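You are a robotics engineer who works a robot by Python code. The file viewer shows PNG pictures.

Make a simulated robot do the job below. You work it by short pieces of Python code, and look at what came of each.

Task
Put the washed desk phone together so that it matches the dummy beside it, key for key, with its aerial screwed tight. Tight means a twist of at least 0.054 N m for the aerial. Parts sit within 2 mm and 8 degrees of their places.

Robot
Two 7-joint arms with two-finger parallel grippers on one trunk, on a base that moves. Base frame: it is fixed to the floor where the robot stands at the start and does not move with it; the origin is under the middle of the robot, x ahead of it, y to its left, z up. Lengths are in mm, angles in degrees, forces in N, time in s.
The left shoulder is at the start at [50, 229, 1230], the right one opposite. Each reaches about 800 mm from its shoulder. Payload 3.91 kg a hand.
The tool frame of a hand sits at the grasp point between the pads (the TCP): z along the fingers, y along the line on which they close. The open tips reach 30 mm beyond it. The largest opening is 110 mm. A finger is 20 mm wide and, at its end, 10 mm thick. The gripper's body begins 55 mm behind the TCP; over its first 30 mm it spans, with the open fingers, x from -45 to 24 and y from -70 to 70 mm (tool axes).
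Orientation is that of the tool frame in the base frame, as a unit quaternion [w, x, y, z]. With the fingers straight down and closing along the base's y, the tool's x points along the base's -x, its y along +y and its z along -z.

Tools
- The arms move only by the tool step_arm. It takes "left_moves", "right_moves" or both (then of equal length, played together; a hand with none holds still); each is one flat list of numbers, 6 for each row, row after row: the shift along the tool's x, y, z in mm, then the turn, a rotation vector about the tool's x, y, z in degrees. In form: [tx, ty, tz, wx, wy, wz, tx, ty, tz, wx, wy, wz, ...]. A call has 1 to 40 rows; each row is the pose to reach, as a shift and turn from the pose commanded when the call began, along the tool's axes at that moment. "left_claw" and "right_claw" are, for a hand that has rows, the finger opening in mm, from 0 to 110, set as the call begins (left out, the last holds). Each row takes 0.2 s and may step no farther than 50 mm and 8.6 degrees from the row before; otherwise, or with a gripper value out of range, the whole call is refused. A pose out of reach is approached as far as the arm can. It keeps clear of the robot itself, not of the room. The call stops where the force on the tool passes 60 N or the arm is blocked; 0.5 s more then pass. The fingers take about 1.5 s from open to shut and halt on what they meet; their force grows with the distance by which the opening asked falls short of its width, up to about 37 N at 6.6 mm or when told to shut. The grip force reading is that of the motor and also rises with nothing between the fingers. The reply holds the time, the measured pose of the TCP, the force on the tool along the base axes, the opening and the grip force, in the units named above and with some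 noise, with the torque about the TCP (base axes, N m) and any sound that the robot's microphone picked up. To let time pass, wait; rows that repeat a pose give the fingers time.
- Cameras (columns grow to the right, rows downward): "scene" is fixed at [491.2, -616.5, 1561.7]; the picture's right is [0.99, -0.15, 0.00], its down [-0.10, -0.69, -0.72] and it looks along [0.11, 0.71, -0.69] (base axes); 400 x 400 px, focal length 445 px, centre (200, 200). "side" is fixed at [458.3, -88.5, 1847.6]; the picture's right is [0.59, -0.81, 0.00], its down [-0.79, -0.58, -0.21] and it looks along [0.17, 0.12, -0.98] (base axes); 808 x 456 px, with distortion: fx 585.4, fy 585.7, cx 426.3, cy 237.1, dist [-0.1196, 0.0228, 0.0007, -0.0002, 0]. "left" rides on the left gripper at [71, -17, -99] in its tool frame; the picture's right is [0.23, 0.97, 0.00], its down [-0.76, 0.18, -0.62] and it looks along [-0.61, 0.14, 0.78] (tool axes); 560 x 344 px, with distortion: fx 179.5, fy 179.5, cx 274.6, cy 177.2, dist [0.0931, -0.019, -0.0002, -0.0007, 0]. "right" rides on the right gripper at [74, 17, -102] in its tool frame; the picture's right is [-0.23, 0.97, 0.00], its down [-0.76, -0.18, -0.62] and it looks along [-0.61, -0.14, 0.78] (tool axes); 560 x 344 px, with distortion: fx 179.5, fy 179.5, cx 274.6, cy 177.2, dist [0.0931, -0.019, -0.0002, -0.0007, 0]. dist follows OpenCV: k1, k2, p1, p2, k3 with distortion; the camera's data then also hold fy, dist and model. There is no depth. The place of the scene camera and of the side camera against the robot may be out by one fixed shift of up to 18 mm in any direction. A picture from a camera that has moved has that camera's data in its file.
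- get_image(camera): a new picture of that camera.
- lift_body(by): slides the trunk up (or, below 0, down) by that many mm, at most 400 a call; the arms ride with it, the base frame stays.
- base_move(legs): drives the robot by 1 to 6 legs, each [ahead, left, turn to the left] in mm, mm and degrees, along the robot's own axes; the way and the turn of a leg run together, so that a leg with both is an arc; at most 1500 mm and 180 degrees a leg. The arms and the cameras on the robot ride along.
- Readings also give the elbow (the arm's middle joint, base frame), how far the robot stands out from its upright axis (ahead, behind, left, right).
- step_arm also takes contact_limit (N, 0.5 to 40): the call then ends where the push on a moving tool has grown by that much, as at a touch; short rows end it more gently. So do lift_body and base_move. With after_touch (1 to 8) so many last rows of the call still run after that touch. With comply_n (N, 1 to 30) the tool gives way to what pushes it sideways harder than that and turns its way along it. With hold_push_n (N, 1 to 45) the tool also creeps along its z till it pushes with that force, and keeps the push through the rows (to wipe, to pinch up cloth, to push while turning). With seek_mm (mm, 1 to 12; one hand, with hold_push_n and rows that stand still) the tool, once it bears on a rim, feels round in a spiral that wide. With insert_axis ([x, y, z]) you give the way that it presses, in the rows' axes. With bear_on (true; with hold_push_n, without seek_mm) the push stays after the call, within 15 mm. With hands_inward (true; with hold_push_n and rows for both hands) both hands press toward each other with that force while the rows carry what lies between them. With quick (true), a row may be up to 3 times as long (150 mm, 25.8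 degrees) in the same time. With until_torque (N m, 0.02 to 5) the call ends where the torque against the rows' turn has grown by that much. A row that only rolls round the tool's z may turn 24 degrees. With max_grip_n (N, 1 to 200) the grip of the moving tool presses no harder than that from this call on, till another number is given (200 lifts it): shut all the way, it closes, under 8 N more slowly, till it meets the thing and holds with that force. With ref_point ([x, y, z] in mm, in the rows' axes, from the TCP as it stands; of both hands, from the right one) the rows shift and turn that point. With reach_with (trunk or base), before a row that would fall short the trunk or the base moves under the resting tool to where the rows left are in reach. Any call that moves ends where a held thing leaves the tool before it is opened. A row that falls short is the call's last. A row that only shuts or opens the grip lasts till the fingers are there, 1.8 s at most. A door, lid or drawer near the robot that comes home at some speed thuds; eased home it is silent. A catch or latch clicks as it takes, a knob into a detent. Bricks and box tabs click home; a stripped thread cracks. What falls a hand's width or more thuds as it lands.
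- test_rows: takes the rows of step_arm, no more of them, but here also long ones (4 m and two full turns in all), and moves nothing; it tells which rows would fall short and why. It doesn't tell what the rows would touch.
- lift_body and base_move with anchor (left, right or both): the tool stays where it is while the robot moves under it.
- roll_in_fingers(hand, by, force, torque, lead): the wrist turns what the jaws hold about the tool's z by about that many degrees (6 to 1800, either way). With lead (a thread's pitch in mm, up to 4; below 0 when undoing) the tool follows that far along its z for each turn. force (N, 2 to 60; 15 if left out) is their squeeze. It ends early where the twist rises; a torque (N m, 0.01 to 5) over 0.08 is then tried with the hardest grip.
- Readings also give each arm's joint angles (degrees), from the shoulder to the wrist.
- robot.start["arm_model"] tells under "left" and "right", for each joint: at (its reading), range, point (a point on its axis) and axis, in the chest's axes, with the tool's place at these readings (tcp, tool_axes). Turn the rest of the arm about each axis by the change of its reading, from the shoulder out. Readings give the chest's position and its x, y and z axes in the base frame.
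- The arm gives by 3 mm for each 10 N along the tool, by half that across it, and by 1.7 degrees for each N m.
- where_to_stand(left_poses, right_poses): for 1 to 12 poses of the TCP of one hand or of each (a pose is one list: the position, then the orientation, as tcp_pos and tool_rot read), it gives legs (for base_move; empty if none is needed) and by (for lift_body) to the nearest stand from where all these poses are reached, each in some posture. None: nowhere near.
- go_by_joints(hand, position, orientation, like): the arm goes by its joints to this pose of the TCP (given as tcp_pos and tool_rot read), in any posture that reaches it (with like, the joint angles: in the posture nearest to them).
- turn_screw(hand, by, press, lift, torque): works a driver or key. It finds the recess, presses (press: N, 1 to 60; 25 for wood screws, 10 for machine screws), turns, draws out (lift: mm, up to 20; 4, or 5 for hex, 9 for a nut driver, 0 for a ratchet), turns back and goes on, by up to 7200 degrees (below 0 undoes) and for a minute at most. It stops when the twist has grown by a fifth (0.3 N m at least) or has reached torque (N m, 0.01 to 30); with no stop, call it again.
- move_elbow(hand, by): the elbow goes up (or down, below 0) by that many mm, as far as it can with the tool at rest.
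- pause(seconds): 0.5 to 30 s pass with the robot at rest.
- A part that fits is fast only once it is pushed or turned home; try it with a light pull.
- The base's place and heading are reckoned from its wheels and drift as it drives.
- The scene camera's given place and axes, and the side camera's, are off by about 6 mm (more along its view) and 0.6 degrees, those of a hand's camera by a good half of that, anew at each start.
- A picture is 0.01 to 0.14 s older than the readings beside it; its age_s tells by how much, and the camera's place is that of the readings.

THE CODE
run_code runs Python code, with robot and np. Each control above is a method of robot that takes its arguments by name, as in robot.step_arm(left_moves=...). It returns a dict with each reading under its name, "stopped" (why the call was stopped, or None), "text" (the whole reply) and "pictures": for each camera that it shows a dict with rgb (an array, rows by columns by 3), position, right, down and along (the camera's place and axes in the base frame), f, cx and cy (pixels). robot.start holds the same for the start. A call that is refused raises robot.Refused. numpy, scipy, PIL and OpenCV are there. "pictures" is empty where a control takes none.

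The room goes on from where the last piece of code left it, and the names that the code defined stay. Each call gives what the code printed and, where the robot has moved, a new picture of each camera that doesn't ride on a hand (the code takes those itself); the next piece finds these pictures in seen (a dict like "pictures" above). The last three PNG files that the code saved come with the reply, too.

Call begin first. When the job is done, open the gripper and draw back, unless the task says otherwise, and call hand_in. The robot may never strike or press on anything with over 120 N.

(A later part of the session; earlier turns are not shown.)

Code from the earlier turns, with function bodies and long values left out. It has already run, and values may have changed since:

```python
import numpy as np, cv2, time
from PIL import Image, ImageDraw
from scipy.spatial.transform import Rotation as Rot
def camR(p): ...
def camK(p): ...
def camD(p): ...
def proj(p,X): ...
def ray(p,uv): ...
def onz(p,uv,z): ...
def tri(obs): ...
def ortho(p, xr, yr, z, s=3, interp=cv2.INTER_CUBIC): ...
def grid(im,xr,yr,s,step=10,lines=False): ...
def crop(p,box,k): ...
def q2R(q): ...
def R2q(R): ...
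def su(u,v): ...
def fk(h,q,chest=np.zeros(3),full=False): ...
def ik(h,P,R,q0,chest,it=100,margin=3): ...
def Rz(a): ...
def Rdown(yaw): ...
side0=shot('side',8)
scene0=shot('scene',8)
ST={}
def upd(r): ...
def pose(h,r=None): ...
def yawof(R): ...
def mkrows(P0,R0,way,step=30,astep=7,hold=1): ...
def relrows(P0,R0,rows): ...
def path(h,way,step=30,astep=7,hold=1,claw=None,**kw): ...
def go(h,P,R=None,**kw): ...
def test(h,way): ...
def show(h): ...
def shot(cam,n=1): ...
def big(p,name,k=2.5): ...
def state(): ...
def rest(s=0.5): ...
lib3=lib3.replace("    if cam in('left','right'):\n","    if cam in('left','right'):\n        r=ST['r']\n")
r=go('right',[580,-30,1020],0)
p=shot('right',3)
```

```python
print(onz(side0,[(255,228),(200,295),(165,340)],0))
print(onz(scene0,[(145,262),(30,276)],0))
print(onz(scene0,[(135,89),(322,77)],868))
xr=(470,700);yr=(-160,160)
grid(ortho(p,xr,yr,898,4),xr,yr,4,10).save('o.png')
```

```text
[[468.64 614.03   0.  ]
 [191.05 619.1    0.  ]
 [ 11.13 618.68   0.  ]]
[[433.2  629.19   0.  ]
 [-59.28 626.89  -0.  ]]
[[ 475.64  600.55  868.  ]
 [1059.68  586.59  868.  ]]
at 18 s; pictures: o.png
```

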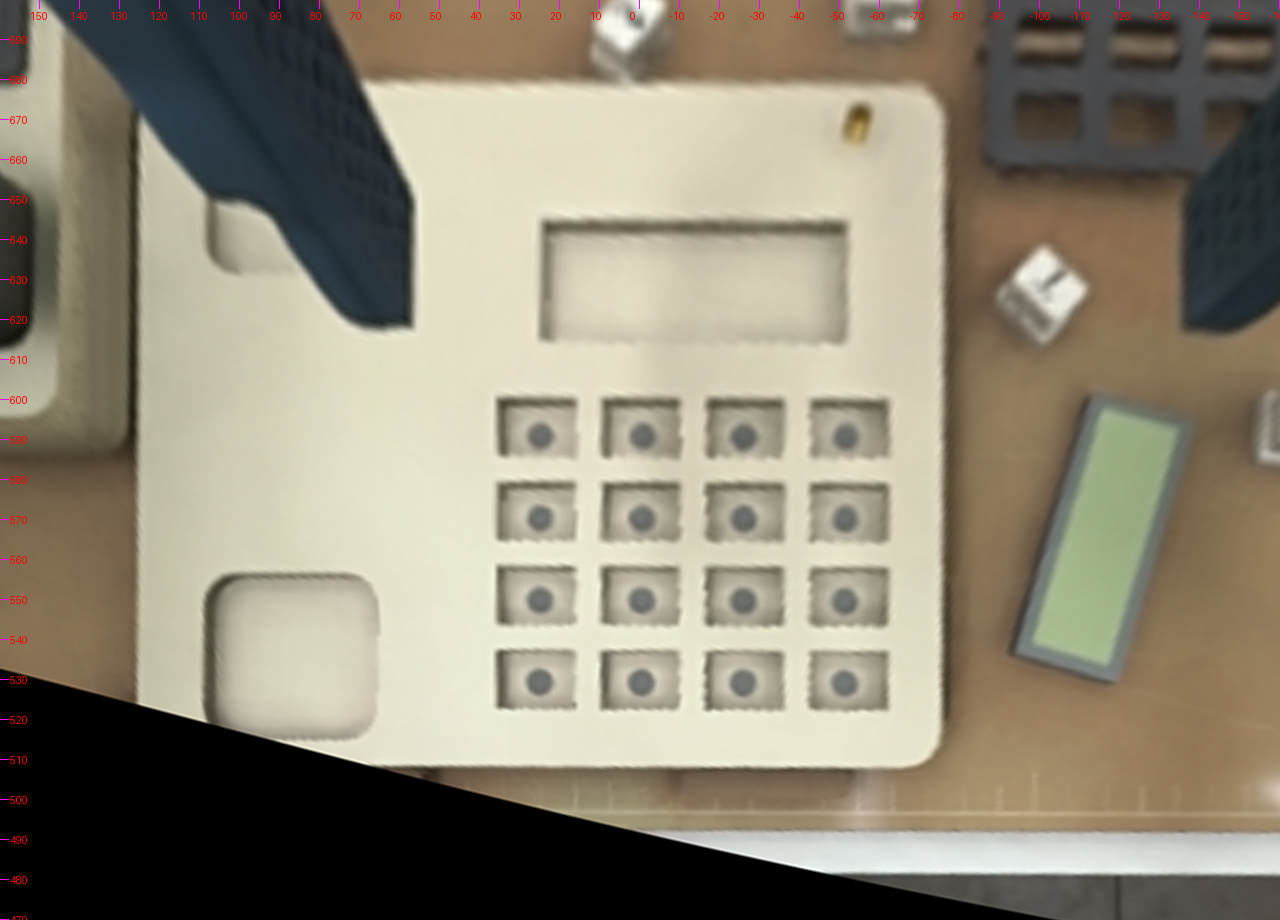

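```python
r=ST['r']; ch=np.array(r['chest position']); q0=np.array(r['left_joint angles'])
for qt in ([-15,10,0,135,0,0,0],[0,12,-10,135,0,0,-90],[-20,12,-10,135,0,-30,0],[-20,12,-10,135,0,30,0]):
    qt=np.array(qt,float); print(qt)
    for s in np.linspace(0,1,6):
        P,R,pts,axs=fk('left',q0+(qt-q0)*s,ch,True); print('  tcp',P.round(),'z',R[:,2],'x',R[:,0],'elbow',pts[3].round(),'wrist',pts[5].round())
```

```text
[-15.  10.   0. 135.   0.   0.   0.]
  tcp [ 480.  259. 1150.] z [ 0. -0. -1.] x [-1. -0. -0.] elbow [ 330.  518. 1304.] wrist [ 479.  259. 1340.]
  tcp [ 440.  127. 1132.] z [-0.3  -0.37 -0.88] x [-0.92 -0.12  0.37] elbow [ 414.  486. 1275.] wrist [ 497.  198. 1300.]
  tcp [ 383.   23. 1186.] z [-0.6  -0.7  -0.38] x [-0.47 -0.08  0.88] elbow [ 465.  443. 1179.] wrist [ 498.  155. 1259.]
  tcp [ 406.    0. 1289.] z [-0.49 -0.79  0.37] x [0.4  0.17 0.9 ] elbow [ 443.  394. 1053.] wrist [ 500.  150. 1218.]
  tcp [ 532.   78. 1308.] z [ 0.17 -0.56  0.81] x [0.93 0.35 0.05] elbow [339. 340. 952.] wrist [ 500.  184. 1154.]
  tcp [ 619.  225. 1150.] z [ 0.86 -0.12  0.49] x [ 0.5   0.12 -0.86] elbow [186. 283. 927.] wrist [ 455.  248. 1057.]
[  0.  12. -10. 135.   0.   0. -90.]
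  tcp [ 480.  259. 1150.] z [ 0. -0. -1.] x [-1. -0. -0.] elbow [ 330.  518. 1304.] wrist [ 479.  259. 1340.]
  tcp [ 443.  131. 1135.] z [-0.27 -0.36 -0.89] x [-0.96  0.15  0.23] elbow [ 409.  487. 1283.] wrist [ 495.  200. 1305.]
  tcp [ 387.   25. 1183.] z [-0.58 -0.68 -0.45] x [-0.79  0.32  0.52] elbow [ 466.  446. 1201.] wrist [ 497.  155. 1269.]
  tcp [ 392.  -11. 1285.] z [-0.55 -0.79  0.26] x [-0.43  0.54  0.72] elbow [ 465.  398. 1086.] wrist [ 497.  140. 1236.]
  tcp [ 499.   42. 1337.] z [-0.02 -0.62  0.78] x [-0.01  0.78  0.62] elbow [392. 345. 979.] wrist [ 503.  160. 1189.]
  tcp [ 620.  160. 1235.] z [ 0.7  -0.27  0.67] x [0.17 0.96 0.2 ] elbow [265. 290. 923.] wrist [ 488.  210. 1109.]
[-20.  12. -10. 135.   0. -30.   0.]
  tcp [ 480.  259. 1150.] z [ 0. -0. -1.] x [-1. -0. -0.] elbow [ 330.  518. 1304.] wrist [ 479.  259. 1340.]
  tcp [ 443.  113. 1128.] z [-0.3  -0.45 -0.84] x [-0.9  -0.14  0.4 ] elbow [ 413.  487. 1271.] wrist [ 500.  200. 1287.]
  tcp [ 401.   -0. 1185.] z [-0.52 -0.82 -0.26] x [-0.35 -0.07  0.93] elbow [ 460.  446. 1171.] wrist [ 500.  155. 1233.]
  tcp [ 456.  -26. 1269.] z [-0.2  -0.87  0.45] x [0.58 0.26 0.77] elbow [ 430.  398. 1044.] wrist [ 493.  140. 1184.]
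  tcp [ 590.   46. 1227.] z [ 0.57 -0.6   0.57] x [ 0.82  0.48 -0.31] elbow [318. 345. 948.] wrist [ 482.  160. 1120.]
  tcp [ 617.  169. 1010.] z [ 0.97 -0.22 -0.12] x [-0.09  0.16 -0.98] elbow [160. 290. 935.] wrist [ 433.  210. 1033.]
[-20.  12. -10. 135.   0.  30.   0.]
  tcp [ 480.  259. 1150.] z [ 0. -0. -1.] x [-1. -0. -0.] elbow [ 330.  518. 1304.] wrist [ 479.  259. 1340.]
  tcp [ 430.  149. 1118.] z [-0.37 -0.26 -0.89] x [-0.9  -0.14  0.41] elbow [ 413.  487. 1271.] wrist [ 500.  200. 1287.]
  tcp [ 362.   57. 1146.] z [-0.72 -0.52 -0.46] x [-0.44 -0.17  0.88] elbow [ 460.  446. 1171.] wrist [ 500.  155. 1233.]
  tcp [ 354.   19. 1231.] z [-0.73 -0.63  0.25] x [ 0.38 -0.07  0.92] elbow [ 430.  398. 1044.] wrist [ 493.  140. 1184.]
  tcp [ 443.   58. 1275.] z [-0.21 -0.54  0.82] x [0.97 0.01 0.25] elbow [318. 345. 948.] wrist [ 482.  160. 1120.]
  tcp [ 539.  164. 1183.] z [ 0.56 -0.24  0.79] x [ 0.8  -0.11 -0.6 ] elbow [160. 290. 935.] wrist [ 433.  210. 1033.]
at 18 s; pictures: none, as the robot has not moved
```

```python
pr1=p
r=go('right',[600,-200,1060],0); show('right')
r=path('left',[([600,230,1100],Rdown(0)),([600,230,1020],Rdown(0))]); show('left'); print(r['stands out'])
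p=shot('left',4); big(p,'l.png')
r=path('left',[([740,210,1035],Rdown(0))]); show('left'); print(r['stands out'])
p2=shot('left',4); big(p2,'l2.png')
```

```text
right [ 602.9 -202.4 1057.3] yaw 0.1 tilt [0. 0.] F [0.5, 0.2, 0.0] None w 110.0 gf 0.0 q [86.5, 52.2, -82.3, 115.7, -89.7, 95.2, -116.6] chest [194.4, 0.6, 1228.1]
left [ 598.   228.8 1019.2] yaw -0.2 tilt [-0.23  0.  ] F [-0.5, -0.4, -0.4] None w 110.0 gf 0.0 q [112.4, 52.4, -121.3, 116.5, -83.3, 72.5, -121.1] chest [194.6, -0.5, 1229.1]
[452.0, 295.0, 535.0, 524.0]
left [ 742.3  210.4 1036. ] yaw 0.1 tilt [ 0.   -0.11] F [0.4, -0.3, -0.4] None w 110.0 gf 0.0 q [105.2, 33.1, -116.0, 78.3, -73.4, 75.8, -139.7] chest [193.7, 0.6, 1231.9]
[596.0, 295.0, 457.0, 524.0]
at 23 s; pictures: scene, side, l.png, l2.png
```

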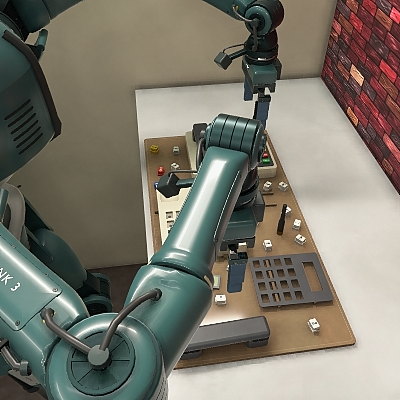

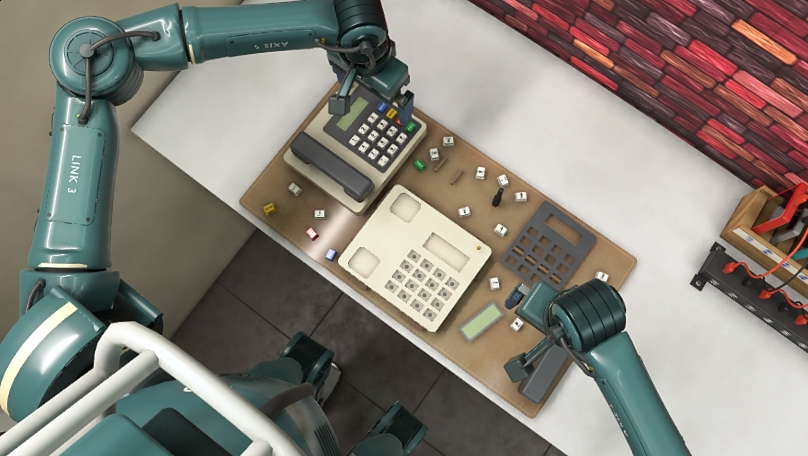

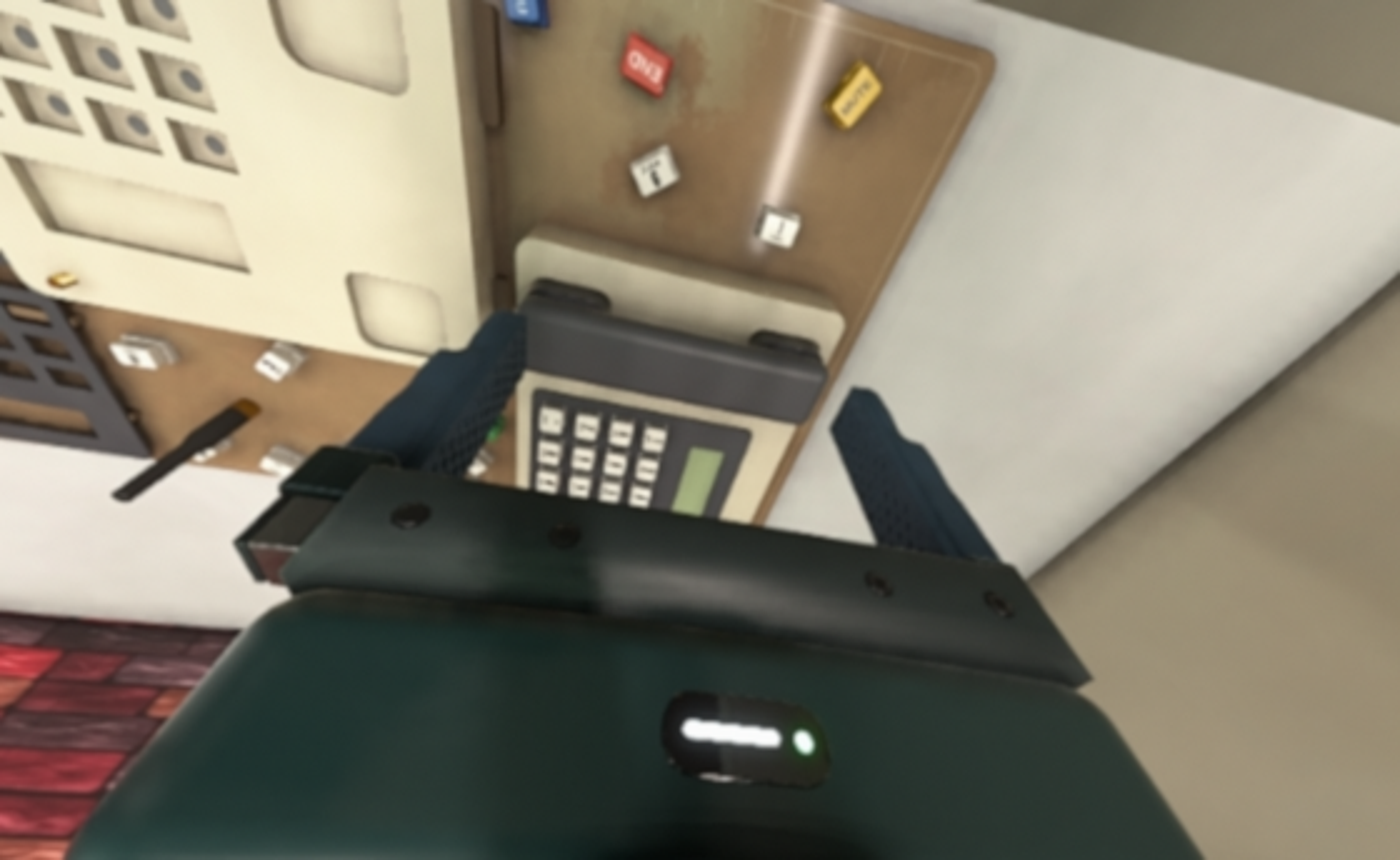

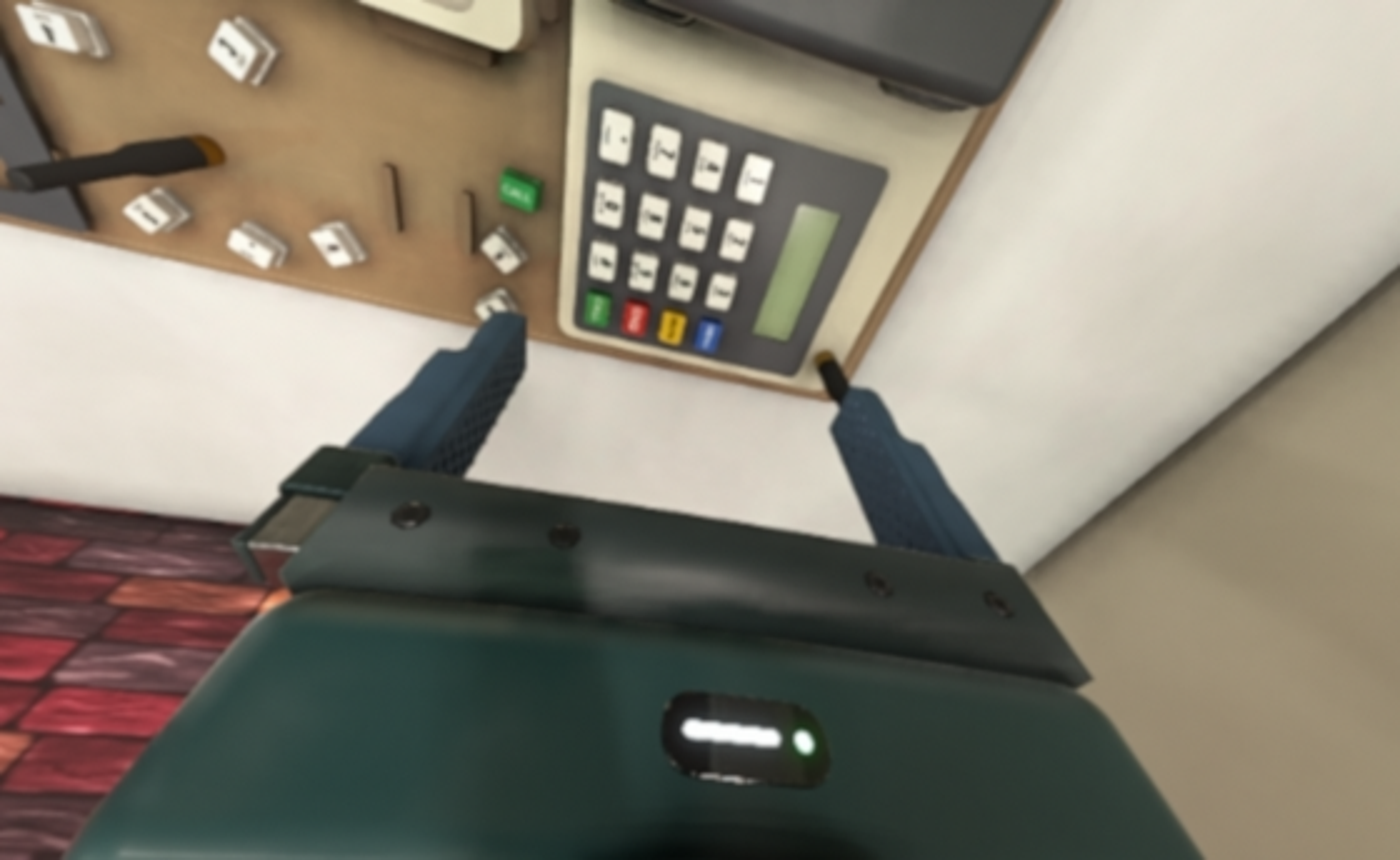

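```python
pl1,pl2=p,p2
r=path('left',[([700,200,1100],Rdown(0)),([560,130,1200],Rdown(0))]); show('left'); print(r['stands out'])
r=upd(robot.base_move(legs=[[-200,0,0]],contact_limit=15)); show('left'); show('right')
ch=np.array(r['chest position']); q0=np.array(r['left_joint angles'])
for qt in ([20,20,-10,120,0,20,-90],[-45,12,0,135,0,60,-90]):
    qt=np.array(qt,float); print(qt)
    for s in np.linspace(0,1,6):
        P,R,pts,axs=fk('left',q0+(qt-q0)*s,ch,True); print('  tcp',P.round(),'z',R[:,2],'x',R[:,0],'elbow',pts[3].round(),'wrist',pts[5].round())
    q0=qt
```

```text
left [ 559.8  130.9 1197.8] yaw -0.2 tilt [ 0.11 -0.11] F [-0.4, -0.1, 0.0] None w 110.0 gf 0.1 q [130.0, 38.5, -105.4, 114.0, -58.0, 87.7, -109.8] chest [194.9, -0.4, 1229.5]
[452.0, 295.0, 472.0, 524.0]
left [ 359.4  129.8 1199. ] yaw -0.2 tilt [ 0.23 -0.12] F [0.6, 0.3, -0.5] None w 110.0 gf 0.1 q [129.9, 38.5, -105.4, 114.1, -58.0, 87.6, -109.8] chest [-4.4, 0.5, 1229.0]
right [ 401.8 -202.1 1058.2] yaw 0.1 tilt [0. 0.] F [-0.5, 0.3, -0.1] None w 110.0 gf 0.0 q [86.4, 52.1, -82.4, 115.8, -89.8, 95.2, -116.4] chest [-4.4, 0.5, 1229.0]
[ 20.  20. -10. 120.   0.  20. -90.]
  tcp [ 360.  129. 1197.] z [ 0. -0. -1.] x [-1.    0.01 -0.  ] elbow [ 244.  407. 1388.] wrist [ 360.  130. 1387.]
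  tcp [ 294.   19. 1190.] z [-0.34 -0.42 -0.84] x [-0.94  0.17  0.3 ] elbow [ 298.  390. 1312.] wrist [ 358.   98. 1350.]
  tcp [ 246.  -39. 1252.] z [-0.61 -0.7  -0.37] x [-0.75  0.34  0.57] elbow [ 320.  374. 1217.] wrist [ 361.   95. 1322.]
  tcp [ 266.  -28. 1336.] z [-0.57 -0.78  0.25] x [-0.44  0.55  0.71] elbow [ 305.  359. 1117.] wrist [ 373.  121. 1288.]
  tcp [ 351.   49. 1373.] z [-0.18 -0.65  0.74] x [-0.13  0.76  0.64] elbow [ 251.  345. 1027.] wrist [ 386.  173. 1233.]
  tcp [ 445.  173. 1317.] z [ 0.36 -0.37  0.86] x [0.05 0.93 0.38] elbow [164. 332. 961.] wrist [ 377.  243. 1154.]
[-45.  12.   0. 135.   0.  60. -90.]
  tcp [ 445.  173. 1317.] z [ 0.36 -0.37  0.86] x [0.05 0.93 0.38] elbow [164. 332. 961.] wrist [ 377.  243. 1154.]
  tcp [ 416.  179. 1261.] z [ 0.38 -0.34  0.86] x [0.1  0.94 0.33] elbow [101. 325. 939.] wrist [ 344.  244. 1097.]
  tcp [ 377.  187. 1214.] z [ 0.4  -0.31  0.86] x [0.13 0.95 0.27] elbow [ 34. 317. 931.] wrist [ 301.  245. 1050.]
  tcp [ 333.  196. 1177.] z [ 0.43 -0.27  0.86] x [0.15 0.96 0.22] elbow [-33. 309. 939.] wrist [ 252.  247. 1013.]
  tcp [ 284.  206. 1152.] z [ 0.45 -0.23  0.86] x [0.15 0.97 0.18] elbow [-97. 302. 963.] wrist [198. 250. 989.]
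  tcp [ 234.  215. 1139.] z [ 0.48 -0.2   0.85] x [0.15 0.98 0.15] elbow [-155.  294. 1000.] wrist [142. 253. 977.]
at 30 s; pictures: scene, side
```

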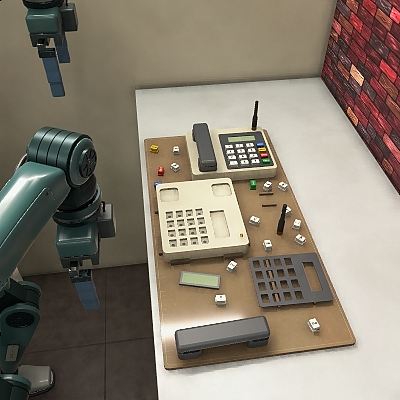

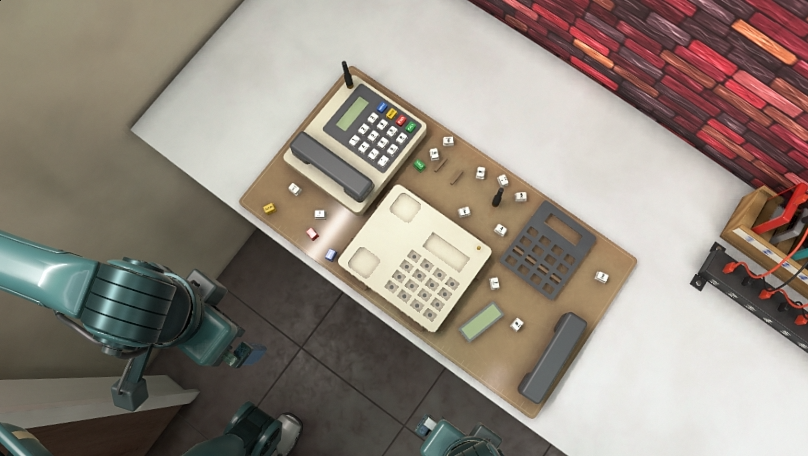

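```python
s=shot('side',2)
crop(s,(0,250,330,456),4).save('s.png')
for z in (0,500,1000): print(z,onz(s,[(197,392),(185,404),(165,376),(140,456),(0,380),(0,403)],z).round())
```

```text
0 [[ -49.  430.    0.]
 [-101.  438.    0.]
 [ -75.  545.    0.]
 [-315.  452.    0.]
 [-440.  991.    0.]
 [-494.  940.    0.]]
500 [[  88.  290.  500.]
 [  50.  295.  500.]
 [  69.  374.  500.]
 [-106.  306.  500.]
 [-197.  699.  500.]
 [-236.  662.  500.]]
1000 [[ 226.  149. 1000.]
 [ 202.  153. 1000.]
 [ 214.  202. 1000.]
 [ 104.  159. 1000.]
 [  46.  407. 1000.]
 [  21.  383. 1000.]]
at 30 s; pictures: s.png
```

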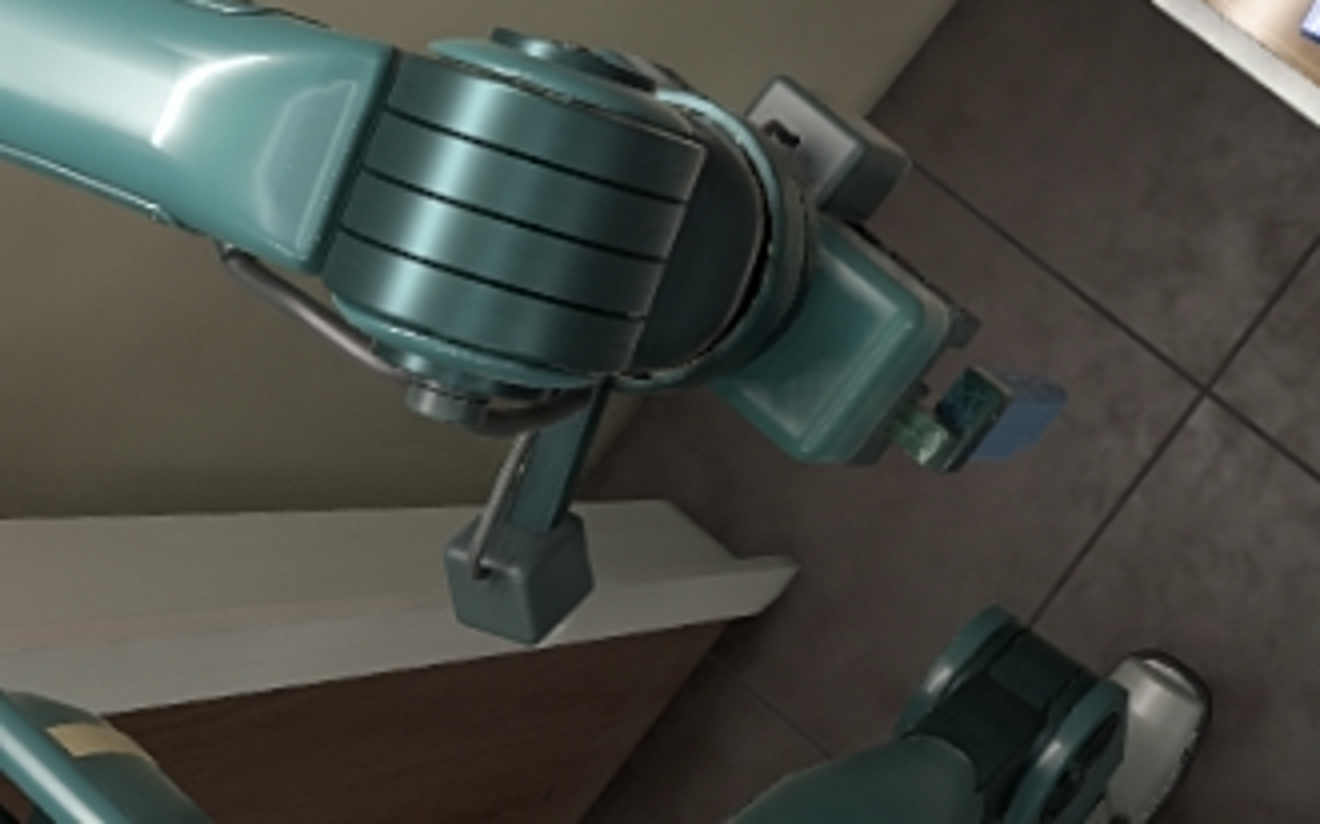

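```python
def gojq(h,q):
    ch=np.array(ST['r']['chest position']); A=np.array(ST['r']['chest axes']).T
    P,R=fk(h,q); P=ch+A@P; R=A@R
    r=upd(robot.go_by_joints(hand=h,position=[float(x) for x in P],orientation=[float(x) for x in R2q(R)],like=[float(x) for x in q]))
    show(h); print('   ',r['stands out'],r[h+'_elbow']); return r
for q in ([70,30,-45,120,-20,30,-100],[15,18,-10,125,0,20,-90]):
    r=gojq('left',q)
    if r['stopped']: break
```

```text
Traceback (most recent call last):
  File "code15", line 8, in <module>
    r=gojq('left',q)
  File "code15", line 5, in gojq
    r=upd(robot.go_by_joints(hand=h,position=[float(x) for x in P],orientation=[float(x) for x in R2q(R)],like=[float(x) for x in q]))
          ~~~~~~~~~~~~~~~~~~^^^^^^^^^^^^^^^^^^^^^^^^^^^^^^^^^^^^^^^^^^^^^^^^^^^^^^^^^^^^^^^^^^^^^^^^^^^^^^^^^^^^^^^^^^^^^^^^^^^^^^^^^
Refused: it found no way there; nothing moved
at 30 s; pictures: scene, side
```

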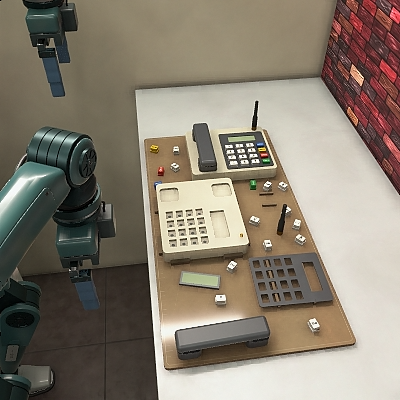

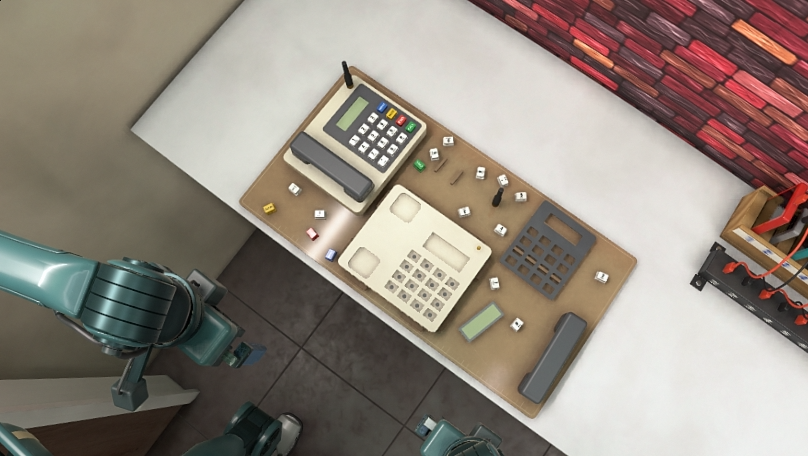

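```python
print(test('left',[([330,200,1000],Rdown(0)),([280,280,750],Rdown(0)),([170,330,500],Rdown(0))]))
r=go('left',[330,180,1050],0,claw=20); show('left'); print(r['stands out'],r['left_elbow'])
r=go('left',[320,210,900],0); show('left'); print(r['stands out'],r['left_elbow'])
```

```text
every row is in reach
left [ 328.1  179.5 1049.5] yaw -0.3 tilt [ 0.11 -0.11] F [-0.1, 0.4, 0.6] None w 20.2 gf 0.2 q [118.1, 49.5, -119.0, 131.4, -80.9, 73.2, -104.5] chest [-4.0, 0.4, 1229.1]
[452.0, 295.0, 522.0, 524.0] [241.1, 455.7, 1321.9]
left [321.  212.3 899.8] yaw 0.2 tilt [0.11 0.11] F [-0.5, 0.4, 0.5] None w 20.2 gf 0.0 q [92.9, 52.8, -125.0, 126.4, -109.4, 63.1, -102.2] chest [-4.4, -0.9, 1232.5]
[452.0, 295.0, 535.0, 524.0] [245.7, 467.1, 1232.1]
at 34 s; pictures: scene, side
```

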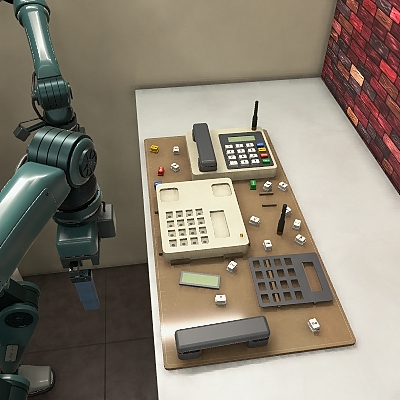

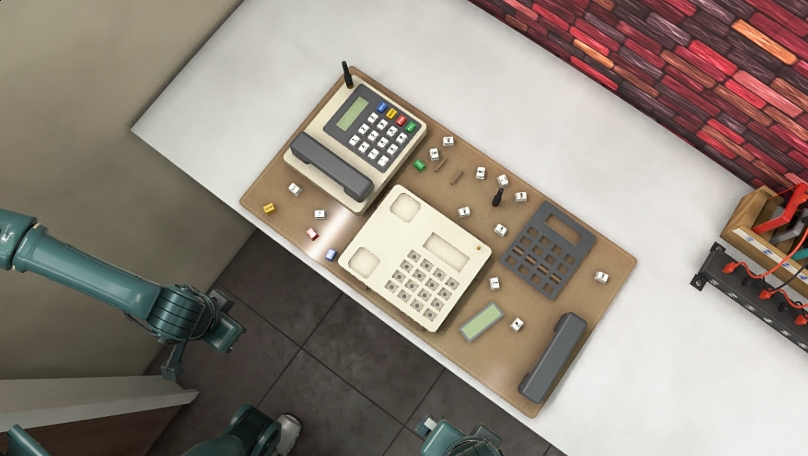

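```python
for P in ([290,250,750],[220,290,600],[120,310,480]):
    r=go('left',P,0); show('left'); print(r['stands out'],r['left_elbow'])
    if r['stopped'] or r['left_elbow'][0]<30 and r['left_elbow'][1]>360: break
```

```text
left [290.4 252.6 749.3] yaw 0.1 tilt [-0.23  0.11] F [0.7, 0.0, 0.3] None w 20.2 gf 0.1 q [68.5, 51.8, -125.3, 110.5, -129.1, 50.0, -102.1] chest [-3.8, -0.1, 1228.0]
[452.0, 295.0, 535.0, 524.0] [231.8, 462.3, 1143.6]
left [220.4 286.6 598.2] yaw 0.1 tilt [-0.23  0.11] F [0.1, 0.0, 0.3] None w 20.2 gf 0.0 q [42.4, 44.2, -121.9, 84.8, -146.2, 33.2, -95.9] chest [-5.0, 0.3, 1228.8]
[452.0, 295.0, 506.0, 524.0] [194.6, 434.7, 1049.8]
left [120.7 310.7 481.5] yaw 0.1 tilt [0.46 0.12] F [-0.3, 0.2, 1.0] None w 20.2 gf 0.1 q [15.6, 32.2, -108.7, 51.0, -162.8, 16.8, -90.6] chest [-4.8, 0.3, 1228.6]
[452.0, 295.0, 443.0, 524.0] [111.2, 378.9, 965.1]
at 39 s; pictures: scene, side
```

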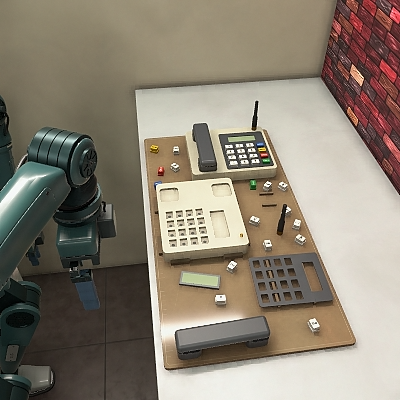

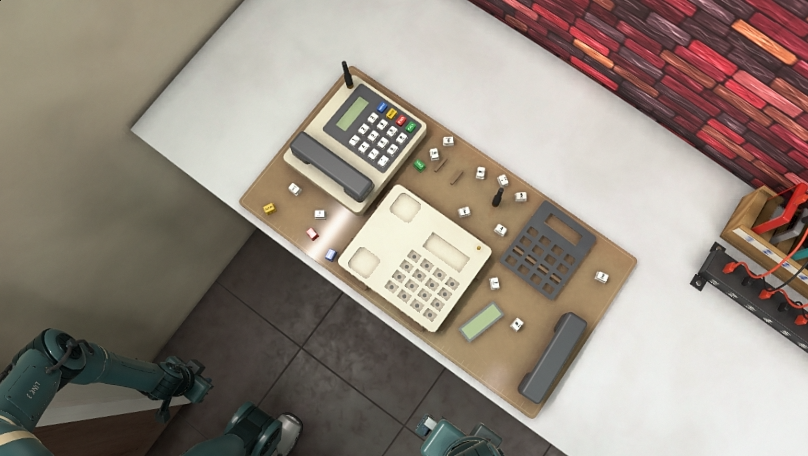

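```python
r=go('right',[400,-190,1120],0); show('right')
r=upd(robot.base_move(legs=[[150,0,0],[0,0,15],[52,80,0]],contact_limit=15)); print(r['text'])
```

```text
right [ 400.3 -190.6 1119.4] yaw 0.2 tilt [-0.11  0.11] F [0.3, -0.2, 0.3] None w 110.0 gf 0.0 q [93.4, 49.3, -78.6, 114.3, -82.1, 101.7, -114.0] chest [-5.0, 0.5, 1228.5]
t: 48.1
left_tcp_pos: [214.1, 424.3, 482.5]
left_tool_rot: [0.002, -0.129, 0.992, 0.001]
left_contact_force: [-0.2, 0.8, 0.5]
left_ft_torque: [0.01, -0.03, 0.04]
left_gripper_width: 20.2
left_gripper_force: 0.1
left_joint angles: [15.6, 32.2, -108.8, 51.1, -162.8, 16.8, -90.6]
left_elbow: [189.9, 486.8, 963.5]
right_tcp_pos: [613.9, 10.9, 1119.0]
right_tool_rot: [0.0, -0.13, 0.991, 0.001]
right_contact_force: [0.0, 0.6, 0.1]
right_ft_torque: [0.03, 0.04, 0.0]
right_gripper_width: 110.0
right_gripper_force: 0.1
right_joint angles: [93.4, 49.3, -78.6, 114.2, -82.1, 101.6, -113.9]
right_elbow: [545.8, -271.6, 1246.9]
trunk travel left (down, up): [-449.0, 54.0]
robot x, y, heading: [172.9, 89.6, 14.7]
stands out: [449.0, 295.0, 443.0, 515.0]
chest position: [172.8, 91.2, 1228.5]
chest axes: [[0.9658, 0.2593, 0.0], [-0.2593, 0.9658, 0.0003], [0.0, -0.0003, 1.0]]
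stops so far: 1
at 48 s; pictures: scene, side
```

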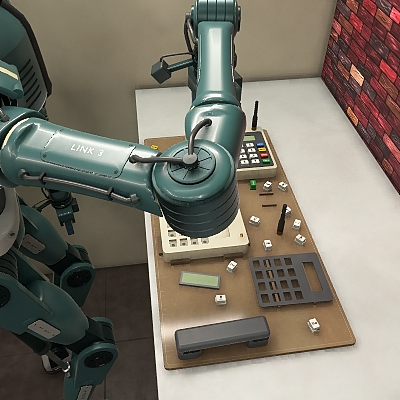

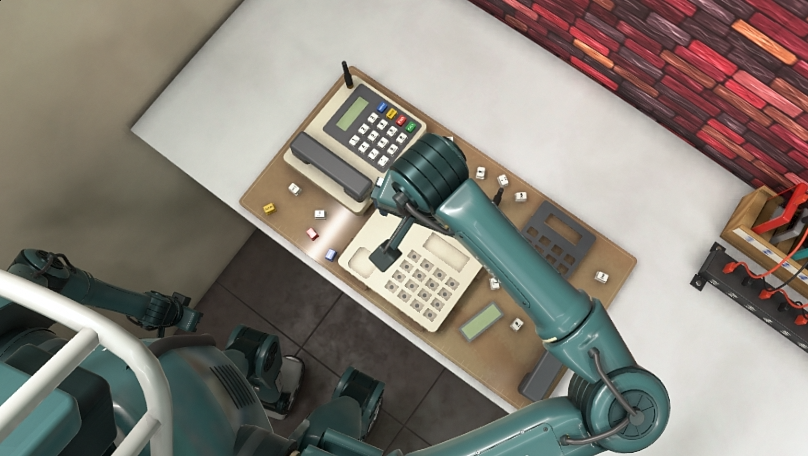

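```python
H='right'
T=np.array([590,-10,1010.])
r=go(H,T,0); show(H)
for i in range(3): rest(0.5); print(pose(H)[0]-T, ST['r']['chest position'])
for i in range(4):
    r=go(H,T,0); print('corr',pose(H)[0]-T,ST['r']['chest position'],ST['r']['right_tool_rot'])
for d in ([0,0,-10],[0,0,-10],[0.5,0,0],[0.5,0,0],[0,0.5,0],[0,0.5,0],[0,0,20]):
    P,R=pose(H); r=go(H,P+d,R); print(d,pose(H)[0]-P,ST['r']['chest position'])
```

```text
right [ 587.1   -8.2 1010. ] yaw 0.2 tilt [-0.11 -0.11] F [0.2, 0.5, 0.2] None w 110.0 gf 0.1 q [80.6, 55.5, -85.2, 122.9, -96.0, 90.5, -97.9] chest [172.8, 91.6, 1228.5]
[-4.   1.2 -0.5] [172.8, 91.7, 1228.5]
[-3.9  1.3 -0.4] [172.8, 91.6, 1228.5]
[-3.9  1.3 -0.4] [172.8, 91.6, 1228.5]
corr [ 1.4 -0.4  0.3] [172.8, 91.7, 1228.5] [0.0, 0.002, 1.0, 0.0]
corr [ 0.9 -0.3  0.3] [172.8, 91.7, 1228.5] [0.001, 0.002, 1.0, 0.0]
corr [ 0.8 -0.4  0.2] [172.8, 91.6, 1228.5] [0.0, -0.003, 1.0, 0.0]
corr [0.3 0.8 0.7] [172.8, 91.6, 1228.5] [0.0, 0.001, 1.0, 0.0]
[0, 0, -10] [ -1.3   0.8 -11. ] [172.9, 91.7, 1228.5]
[0, 0, -10] [ 0.1  1.  -8.8] [172.8, 91.6, 1228.5]
[0.5, 0, 0] [0.  0.  0.2] [172.8, 91.6, 1228.5]
[0.5, 0, 0] [ 1.2  0.  -0.2] [172.8, 91.6, 1228.5]
[0, 0.5, 0] [0. 0. 0.] [172.8, 91.6, 1228.5]
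[0, 0.5, 0] [ 0.4  0.3 -0.1] [172.8, 91.7, 1228.5]
[0, 0, 20] [-0.4 -0.9 17.4] [172.8, 91.6, 1228.5]
at 57 s; pictures: scene, side
```

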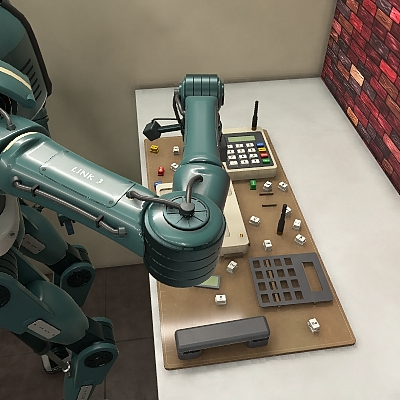

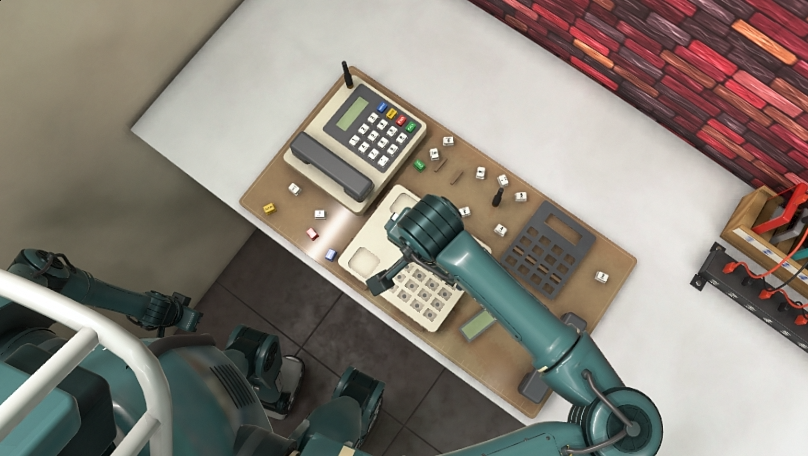

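```python
import pickle
def Rtilt(yaw,pitch=0,roll=0):
    # pitch>0: fingers lean toward tool +x (camera side)
    return Rdown(yaw)@Rot.from_euler('y',pitch,degrees=True).as_matrix()@Rot.from_euler('x',roll,degrees=True).as_matrix()
C=np.array([558,-14,895.])
cal=[]
def view(yaw,z,off=(-44,10),pitch=0,roll=0,C=C,n=2):
    P=C-Rz(yaw)@np.array([off[0],off[1],0]); P[2]=z
    r=go(H,P,Rtilt(yaw,pitch,roll),claw=40); rest(0.6)
    p=shot(H,n); return p
for a in [(0,1000),(0,955),(30,955),(-30,970),(-60,955),(-90,955),(-90,1000),(-120,960),(-150,955),(-180,955),(-180,990),(-220,960)]:
    cal.append(view(*a)); show(H)
    if ST['r']['stopped']: break
def sheet(ims,cols,name):
    ims=[np.asarray(i) for i in ims]; h=max(i.shape[0] for i in ims); w=max(i.shape[1] for i in ims)
    rows=(len(ims)+cols-1)//cols; o=np.zeros((rows*(h+2),cols*(w+2),3),np.uint8)
    for k,i in enumerate(ims): y=(k//cols)*(h+2);x=(k%cols)*(w+2); o[y:y+i.shape[0],x:x+i.shape[1]]=i
    Image.fromarray(o).save(name)
sheet([p['rgb'][:230] for p in cal],3,'c.png')
```

```text
right [ 600.8  -22.7 1000.1] yaw 0.1 tilt [-0.11 -0.  ] F [0.1, 0.2, 0.7] [0.26, -0.29, 0.14] w 39.8 gf 0.1 q [79.6, 57.6, -85.4, 120.7, -96.9, 89.2, -102.1] chest [172.8, 91.7, 1228.5]
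right [602.2 -26.6 955.5] yaw 0.1 tilt [-0.11 -0.  ] F [-0.6, 0.6, -0.2] [0.13, -0.2, 0.23] w 39.8 gf 0.0 q [75.6, 57.5, -89.7, 118.9, -102.4, 83.5, -103.0] chest [172.6, 91.9, 1230.1]
right [601.8   0.1 955.1] yaw 29.8 tilt [ 0.03 -0.11] F [-0.4, 0.5, -0.3] [-0.46, 0.07, 0.36] w 39.8 gf 0.0 q [76.6, 52.4, -90.5, 117.1, -102.3, 83.9, -129.3] chest [172.6, 92.0, 1230.1]
right [592.7 -43.6 971.2] yaw -30.0 tilt [ 0.11 -0.03] F [0.4, -0.7, 0.2] [-0.24, -0.43, 0.09] w 39.8 gf 0.0 q [75.8, 61.8, -87.5, 122.9, -101.2, 85.2, -73.4] chest [173.7, 90.7, 1228.5]
right [570.1 -59.5 955.3] yaw -60.1 tilt [0. 0.] F [-0.6, -0.1, 0.2] [-0.24, -0.39, -0.04] w 39.8 gf 0.1 q [71.4, 65.4, -86.8, 127.1, -104.5, 83.7, -42.6] chest [173.7, 90.7, 1228.5]
right [548.3 -56.  955.3] yaw -89.7 tilt [0.24 0.08] F [0.0, 0.6, -0.2] [0.26, 0.11, 0.14] w 39.8 gf 0.1 q [68.5, 66.1, -85.0, 131.6, -106.3, 84.7, -9.5] chest [173.7, 90.7, 1228.5]
right [ 548.2  -58.  1000. ] yaw -90.2 tilt [-0.4   0.24] F [1.0, -0.6, -1.1] [-0.16, -0.13, 0.17] w 39.8 gf 0.2 q [76.3, 67.7, -83.5, 133.5, -97.5, 89.0, -9.2] chest [171.4, 91.6, 1226.4]
right [527.4 -46.7 959.1] yaw -120.0 tilt [-0.24 -0.27] F [-0.3, 0.0, 0.4] [-0.22, 0.18, 0.1] w 39.8 gf 0.1 q [69.3, 65.0, -85.7, 135.4, -106.3, 86.3, 25.5] chest [171.4, 91.6, 1226.4]
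right [514.8 -28.1 955.8] yaw -150.1 tilt [0.44 0.12] F [0.1, 0.0, 0.2] [-0.1, -0.17, 0.16] w 39.8 gf 0.0 q [66.1, 60.9, -83.6, 136.8, -108.8, 88.3, 60.6] chest [171.4, 91.6, 1226.4]
right [514.   -5.2 954.3] yaw -179.8 tilt [-0.11  0.11] F [0.0, 0.4, -0.8] [0.24, -0.02, 0.17] w 39.8 gf 0.1 q [63.8, 55.1, -81.7, 134.5, -109.8, 90.7, 93.0] chest [172.8, 91.8, 1229.4]
right [513.5  -4.  989.5] yaw 179.7 tilt [-0.23  0.23] F [-0.3, 0.0, -0.1] [0.11, -0.39, -0.04] w 39.8 gf 0.0 q [67.6, 54.9, -77.9, 136.2, -103.2, 94.6, 94.7] chest [172.8, 91.8, 1229.4]
right [531.9  22.5 960.7] yaw 140.1 tilt [ 0.18 -0.19] F [0.0, 0.7, -1.8] [0.64, -0.01, 0.06] w 39.8 gf 0.2 q [64.7, 48.6, -78.9, 129.3, -108.0, 94.3, 133.4] chest [172.2, 90.9, 1226.4]
at 80 s; pictures: scene, side, c.png
```

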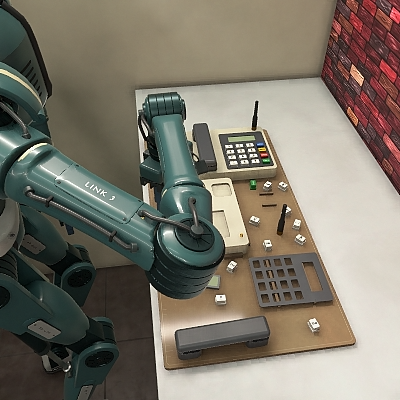

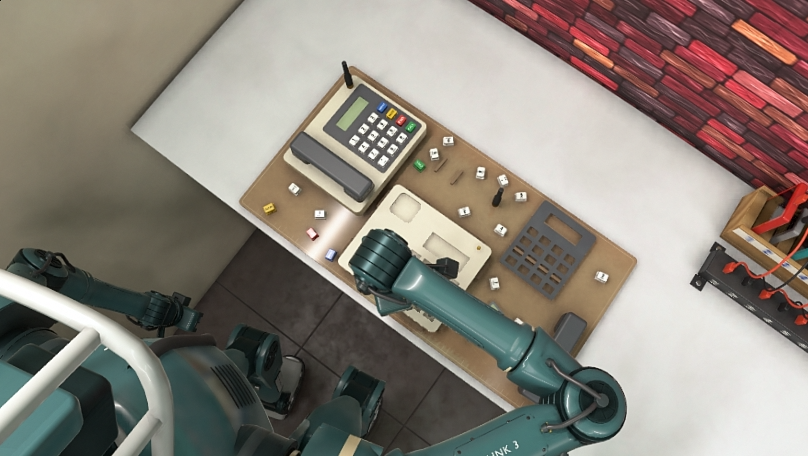

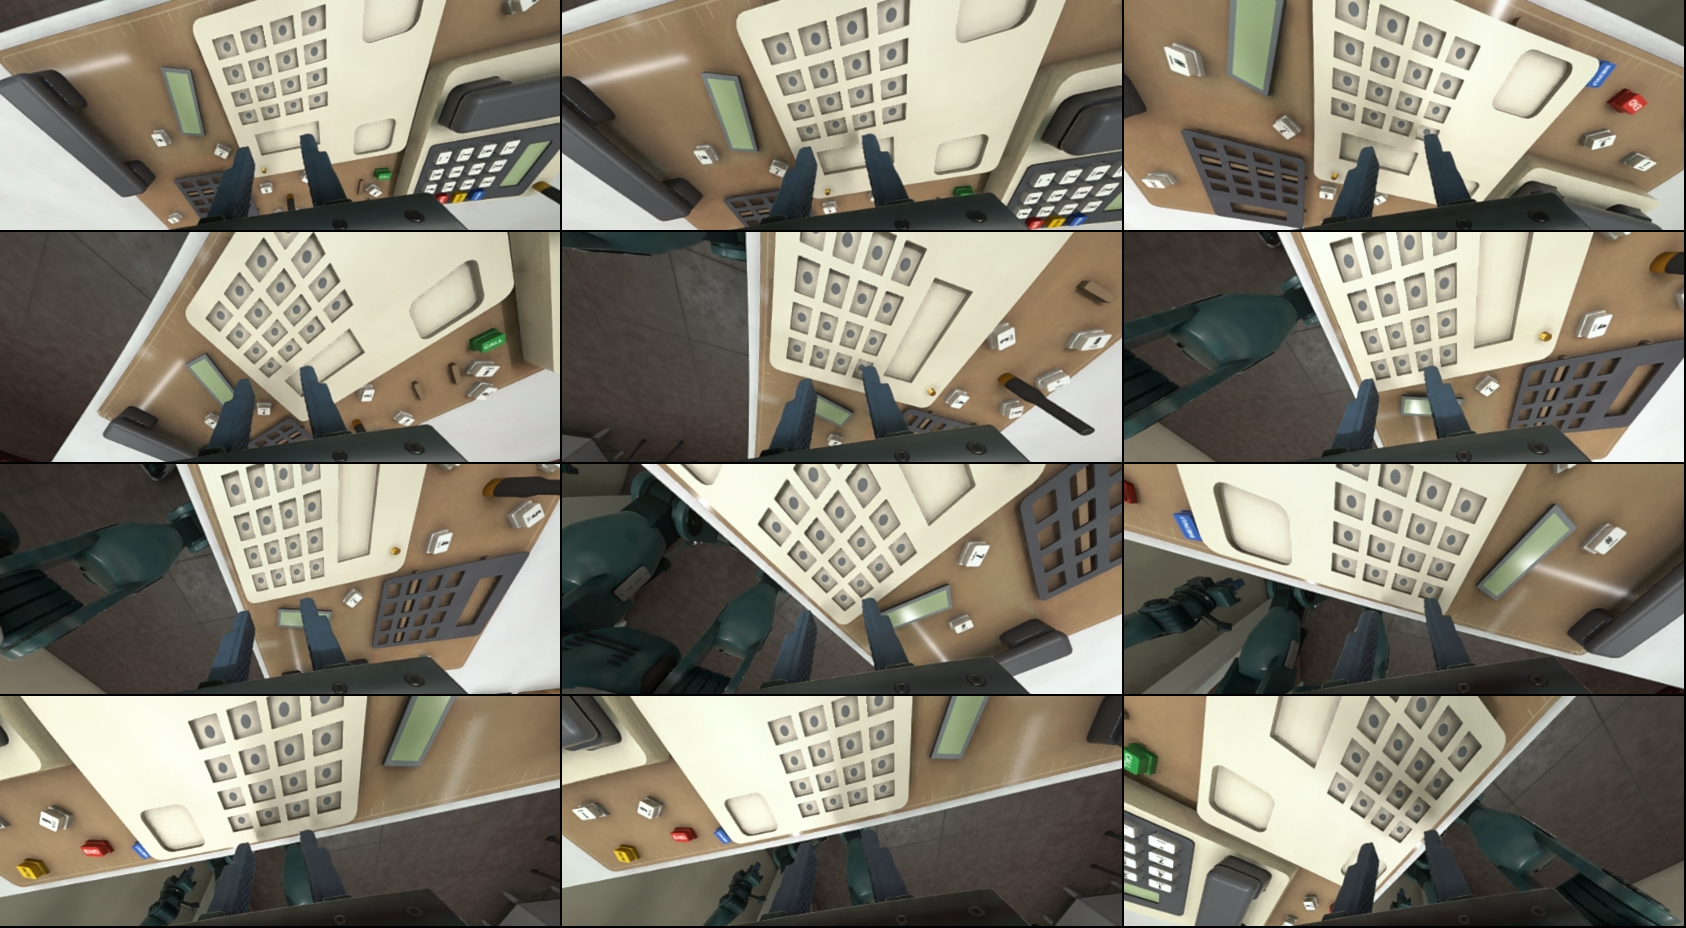

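```python
for a in [dict(yaw=-150,z=975,pitch=-20,off=(0,10)),dict(yaw=-90,z=975,pitch=-22,off=(0,10)),dict(yaw=-90,z=985,pitch=15,off=(-50,10)),dict(yaw=-90,z=985,roll=18,off=(-30,10)),dict(yaw=-90,z=985,roll=-18,off=(-30,10)),dict(yaw=0,z=975,pitch=-20,off=(0,10)),dict(yaw=0,z=975,off=(-10,0)),dict(yaw=-90,z=950,off=(-20,10))]:
    cal.append(view(**a)); show(H)
    if ST['r']['stopped']: break
xr=(500,620);yr=(-80,50)
sheet([ortho(p,xr,yr,890,2.4) for p in cal],5,'c.png')
```

```text
right [553.7  -5.1 974.7] yaw -150.1 tilt [-16.95 -10.02] F [-0.9, -0.2, -0.2] [-0.5, 0.09, 0.07] w 39.8 gf 0.1 q [70.0, 46.5, -80.7, 113.8, -88.9, 103.2, 53.0] chest [173.1, 92.3, 1229.6]
right [545.7 -14.9 975.1] yaw -90.1 tilt [  0.06 -21.39] F [-0.3, -0.4, 0.0] [0.18, -0.21, -0.22] w 39.8 gf 0.1 q [86.6, 41.6, -102.1, 123.0, -97.3, 101.1, 7.6] chest [173.1, 92.3, 1229.4]
right [548.1 -62.7 985.7] yaw -89.9 tilt [-0.09 14.7 ] F [-0.5, 0.4, -0.3] [-0.44, -0.28, -0.4] w 39.8 gf 0.1 q [81.0, 78.7, -94.4, 134.1, -95.3, 67.7, -20.2] chest [173.1, 92.3, 1229.4]
right [548.  -43.8 985.4] yaw -89.9 tilt [-17.53   0.07] F [0.3, -0.5, 1.3] [0.05, -0.11, 0.17] w 39.8 gf 0.1 q [85.6, 60.8, -97.2, 120.1, -80.3, 86.4, -16.9] chest [173.1, 90.4, 1227.3]
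right [548.8 -43.3 984. ] yaw -89.7 tilt [17.69  0.12] F [0.3, 1.2, 0.9] [-0.19, 0.35, 0.46] w 39.8 gf 0.1 q [83.9, 65.0, -100.5, 143.1, -122.4, 84.2, 6.2] chest [173.1, 90.3, 1227.3]
right [557.8 -24.7 975.7] yaw -0.1 tilt [19.31 -0.13] F [0.0, -0.4, -0.5] [-0.05, 0.25, -0.03] w 39.8 gf 0.2 q [91.9, 57.9, -112.0, 140.3, -125.0, 80.4, -76.6] chest [172.2, 91.7, 1231.3]
right [567.4 -13.5 972.9] yaw -0.1 tilt [ 0.11 -0.  ] F [1.3, -0.5, 0.2] [-0.12, -0.43, -0.43] w 39.8 gf 0.1 q [95.5, 55.1, -110.0, 126.1, -96.8, 75.8, -93.6] chest [172.5, 91.9, 1229.7]
right [547.  -34.6 951.8] yaw -89.8 tilt [0.16 0.16] F [-0.6, -0.8, 1.0] [-0.2, -0.08, -0.01] w 39.8 gf 0.2 q [88.1, 60.5, -107.6, 130.2, -103.6, 75.9, -3.6] chest [172.5, 91.9, 1229.7]
at 101 s; pictures: scene, side, c.png
```

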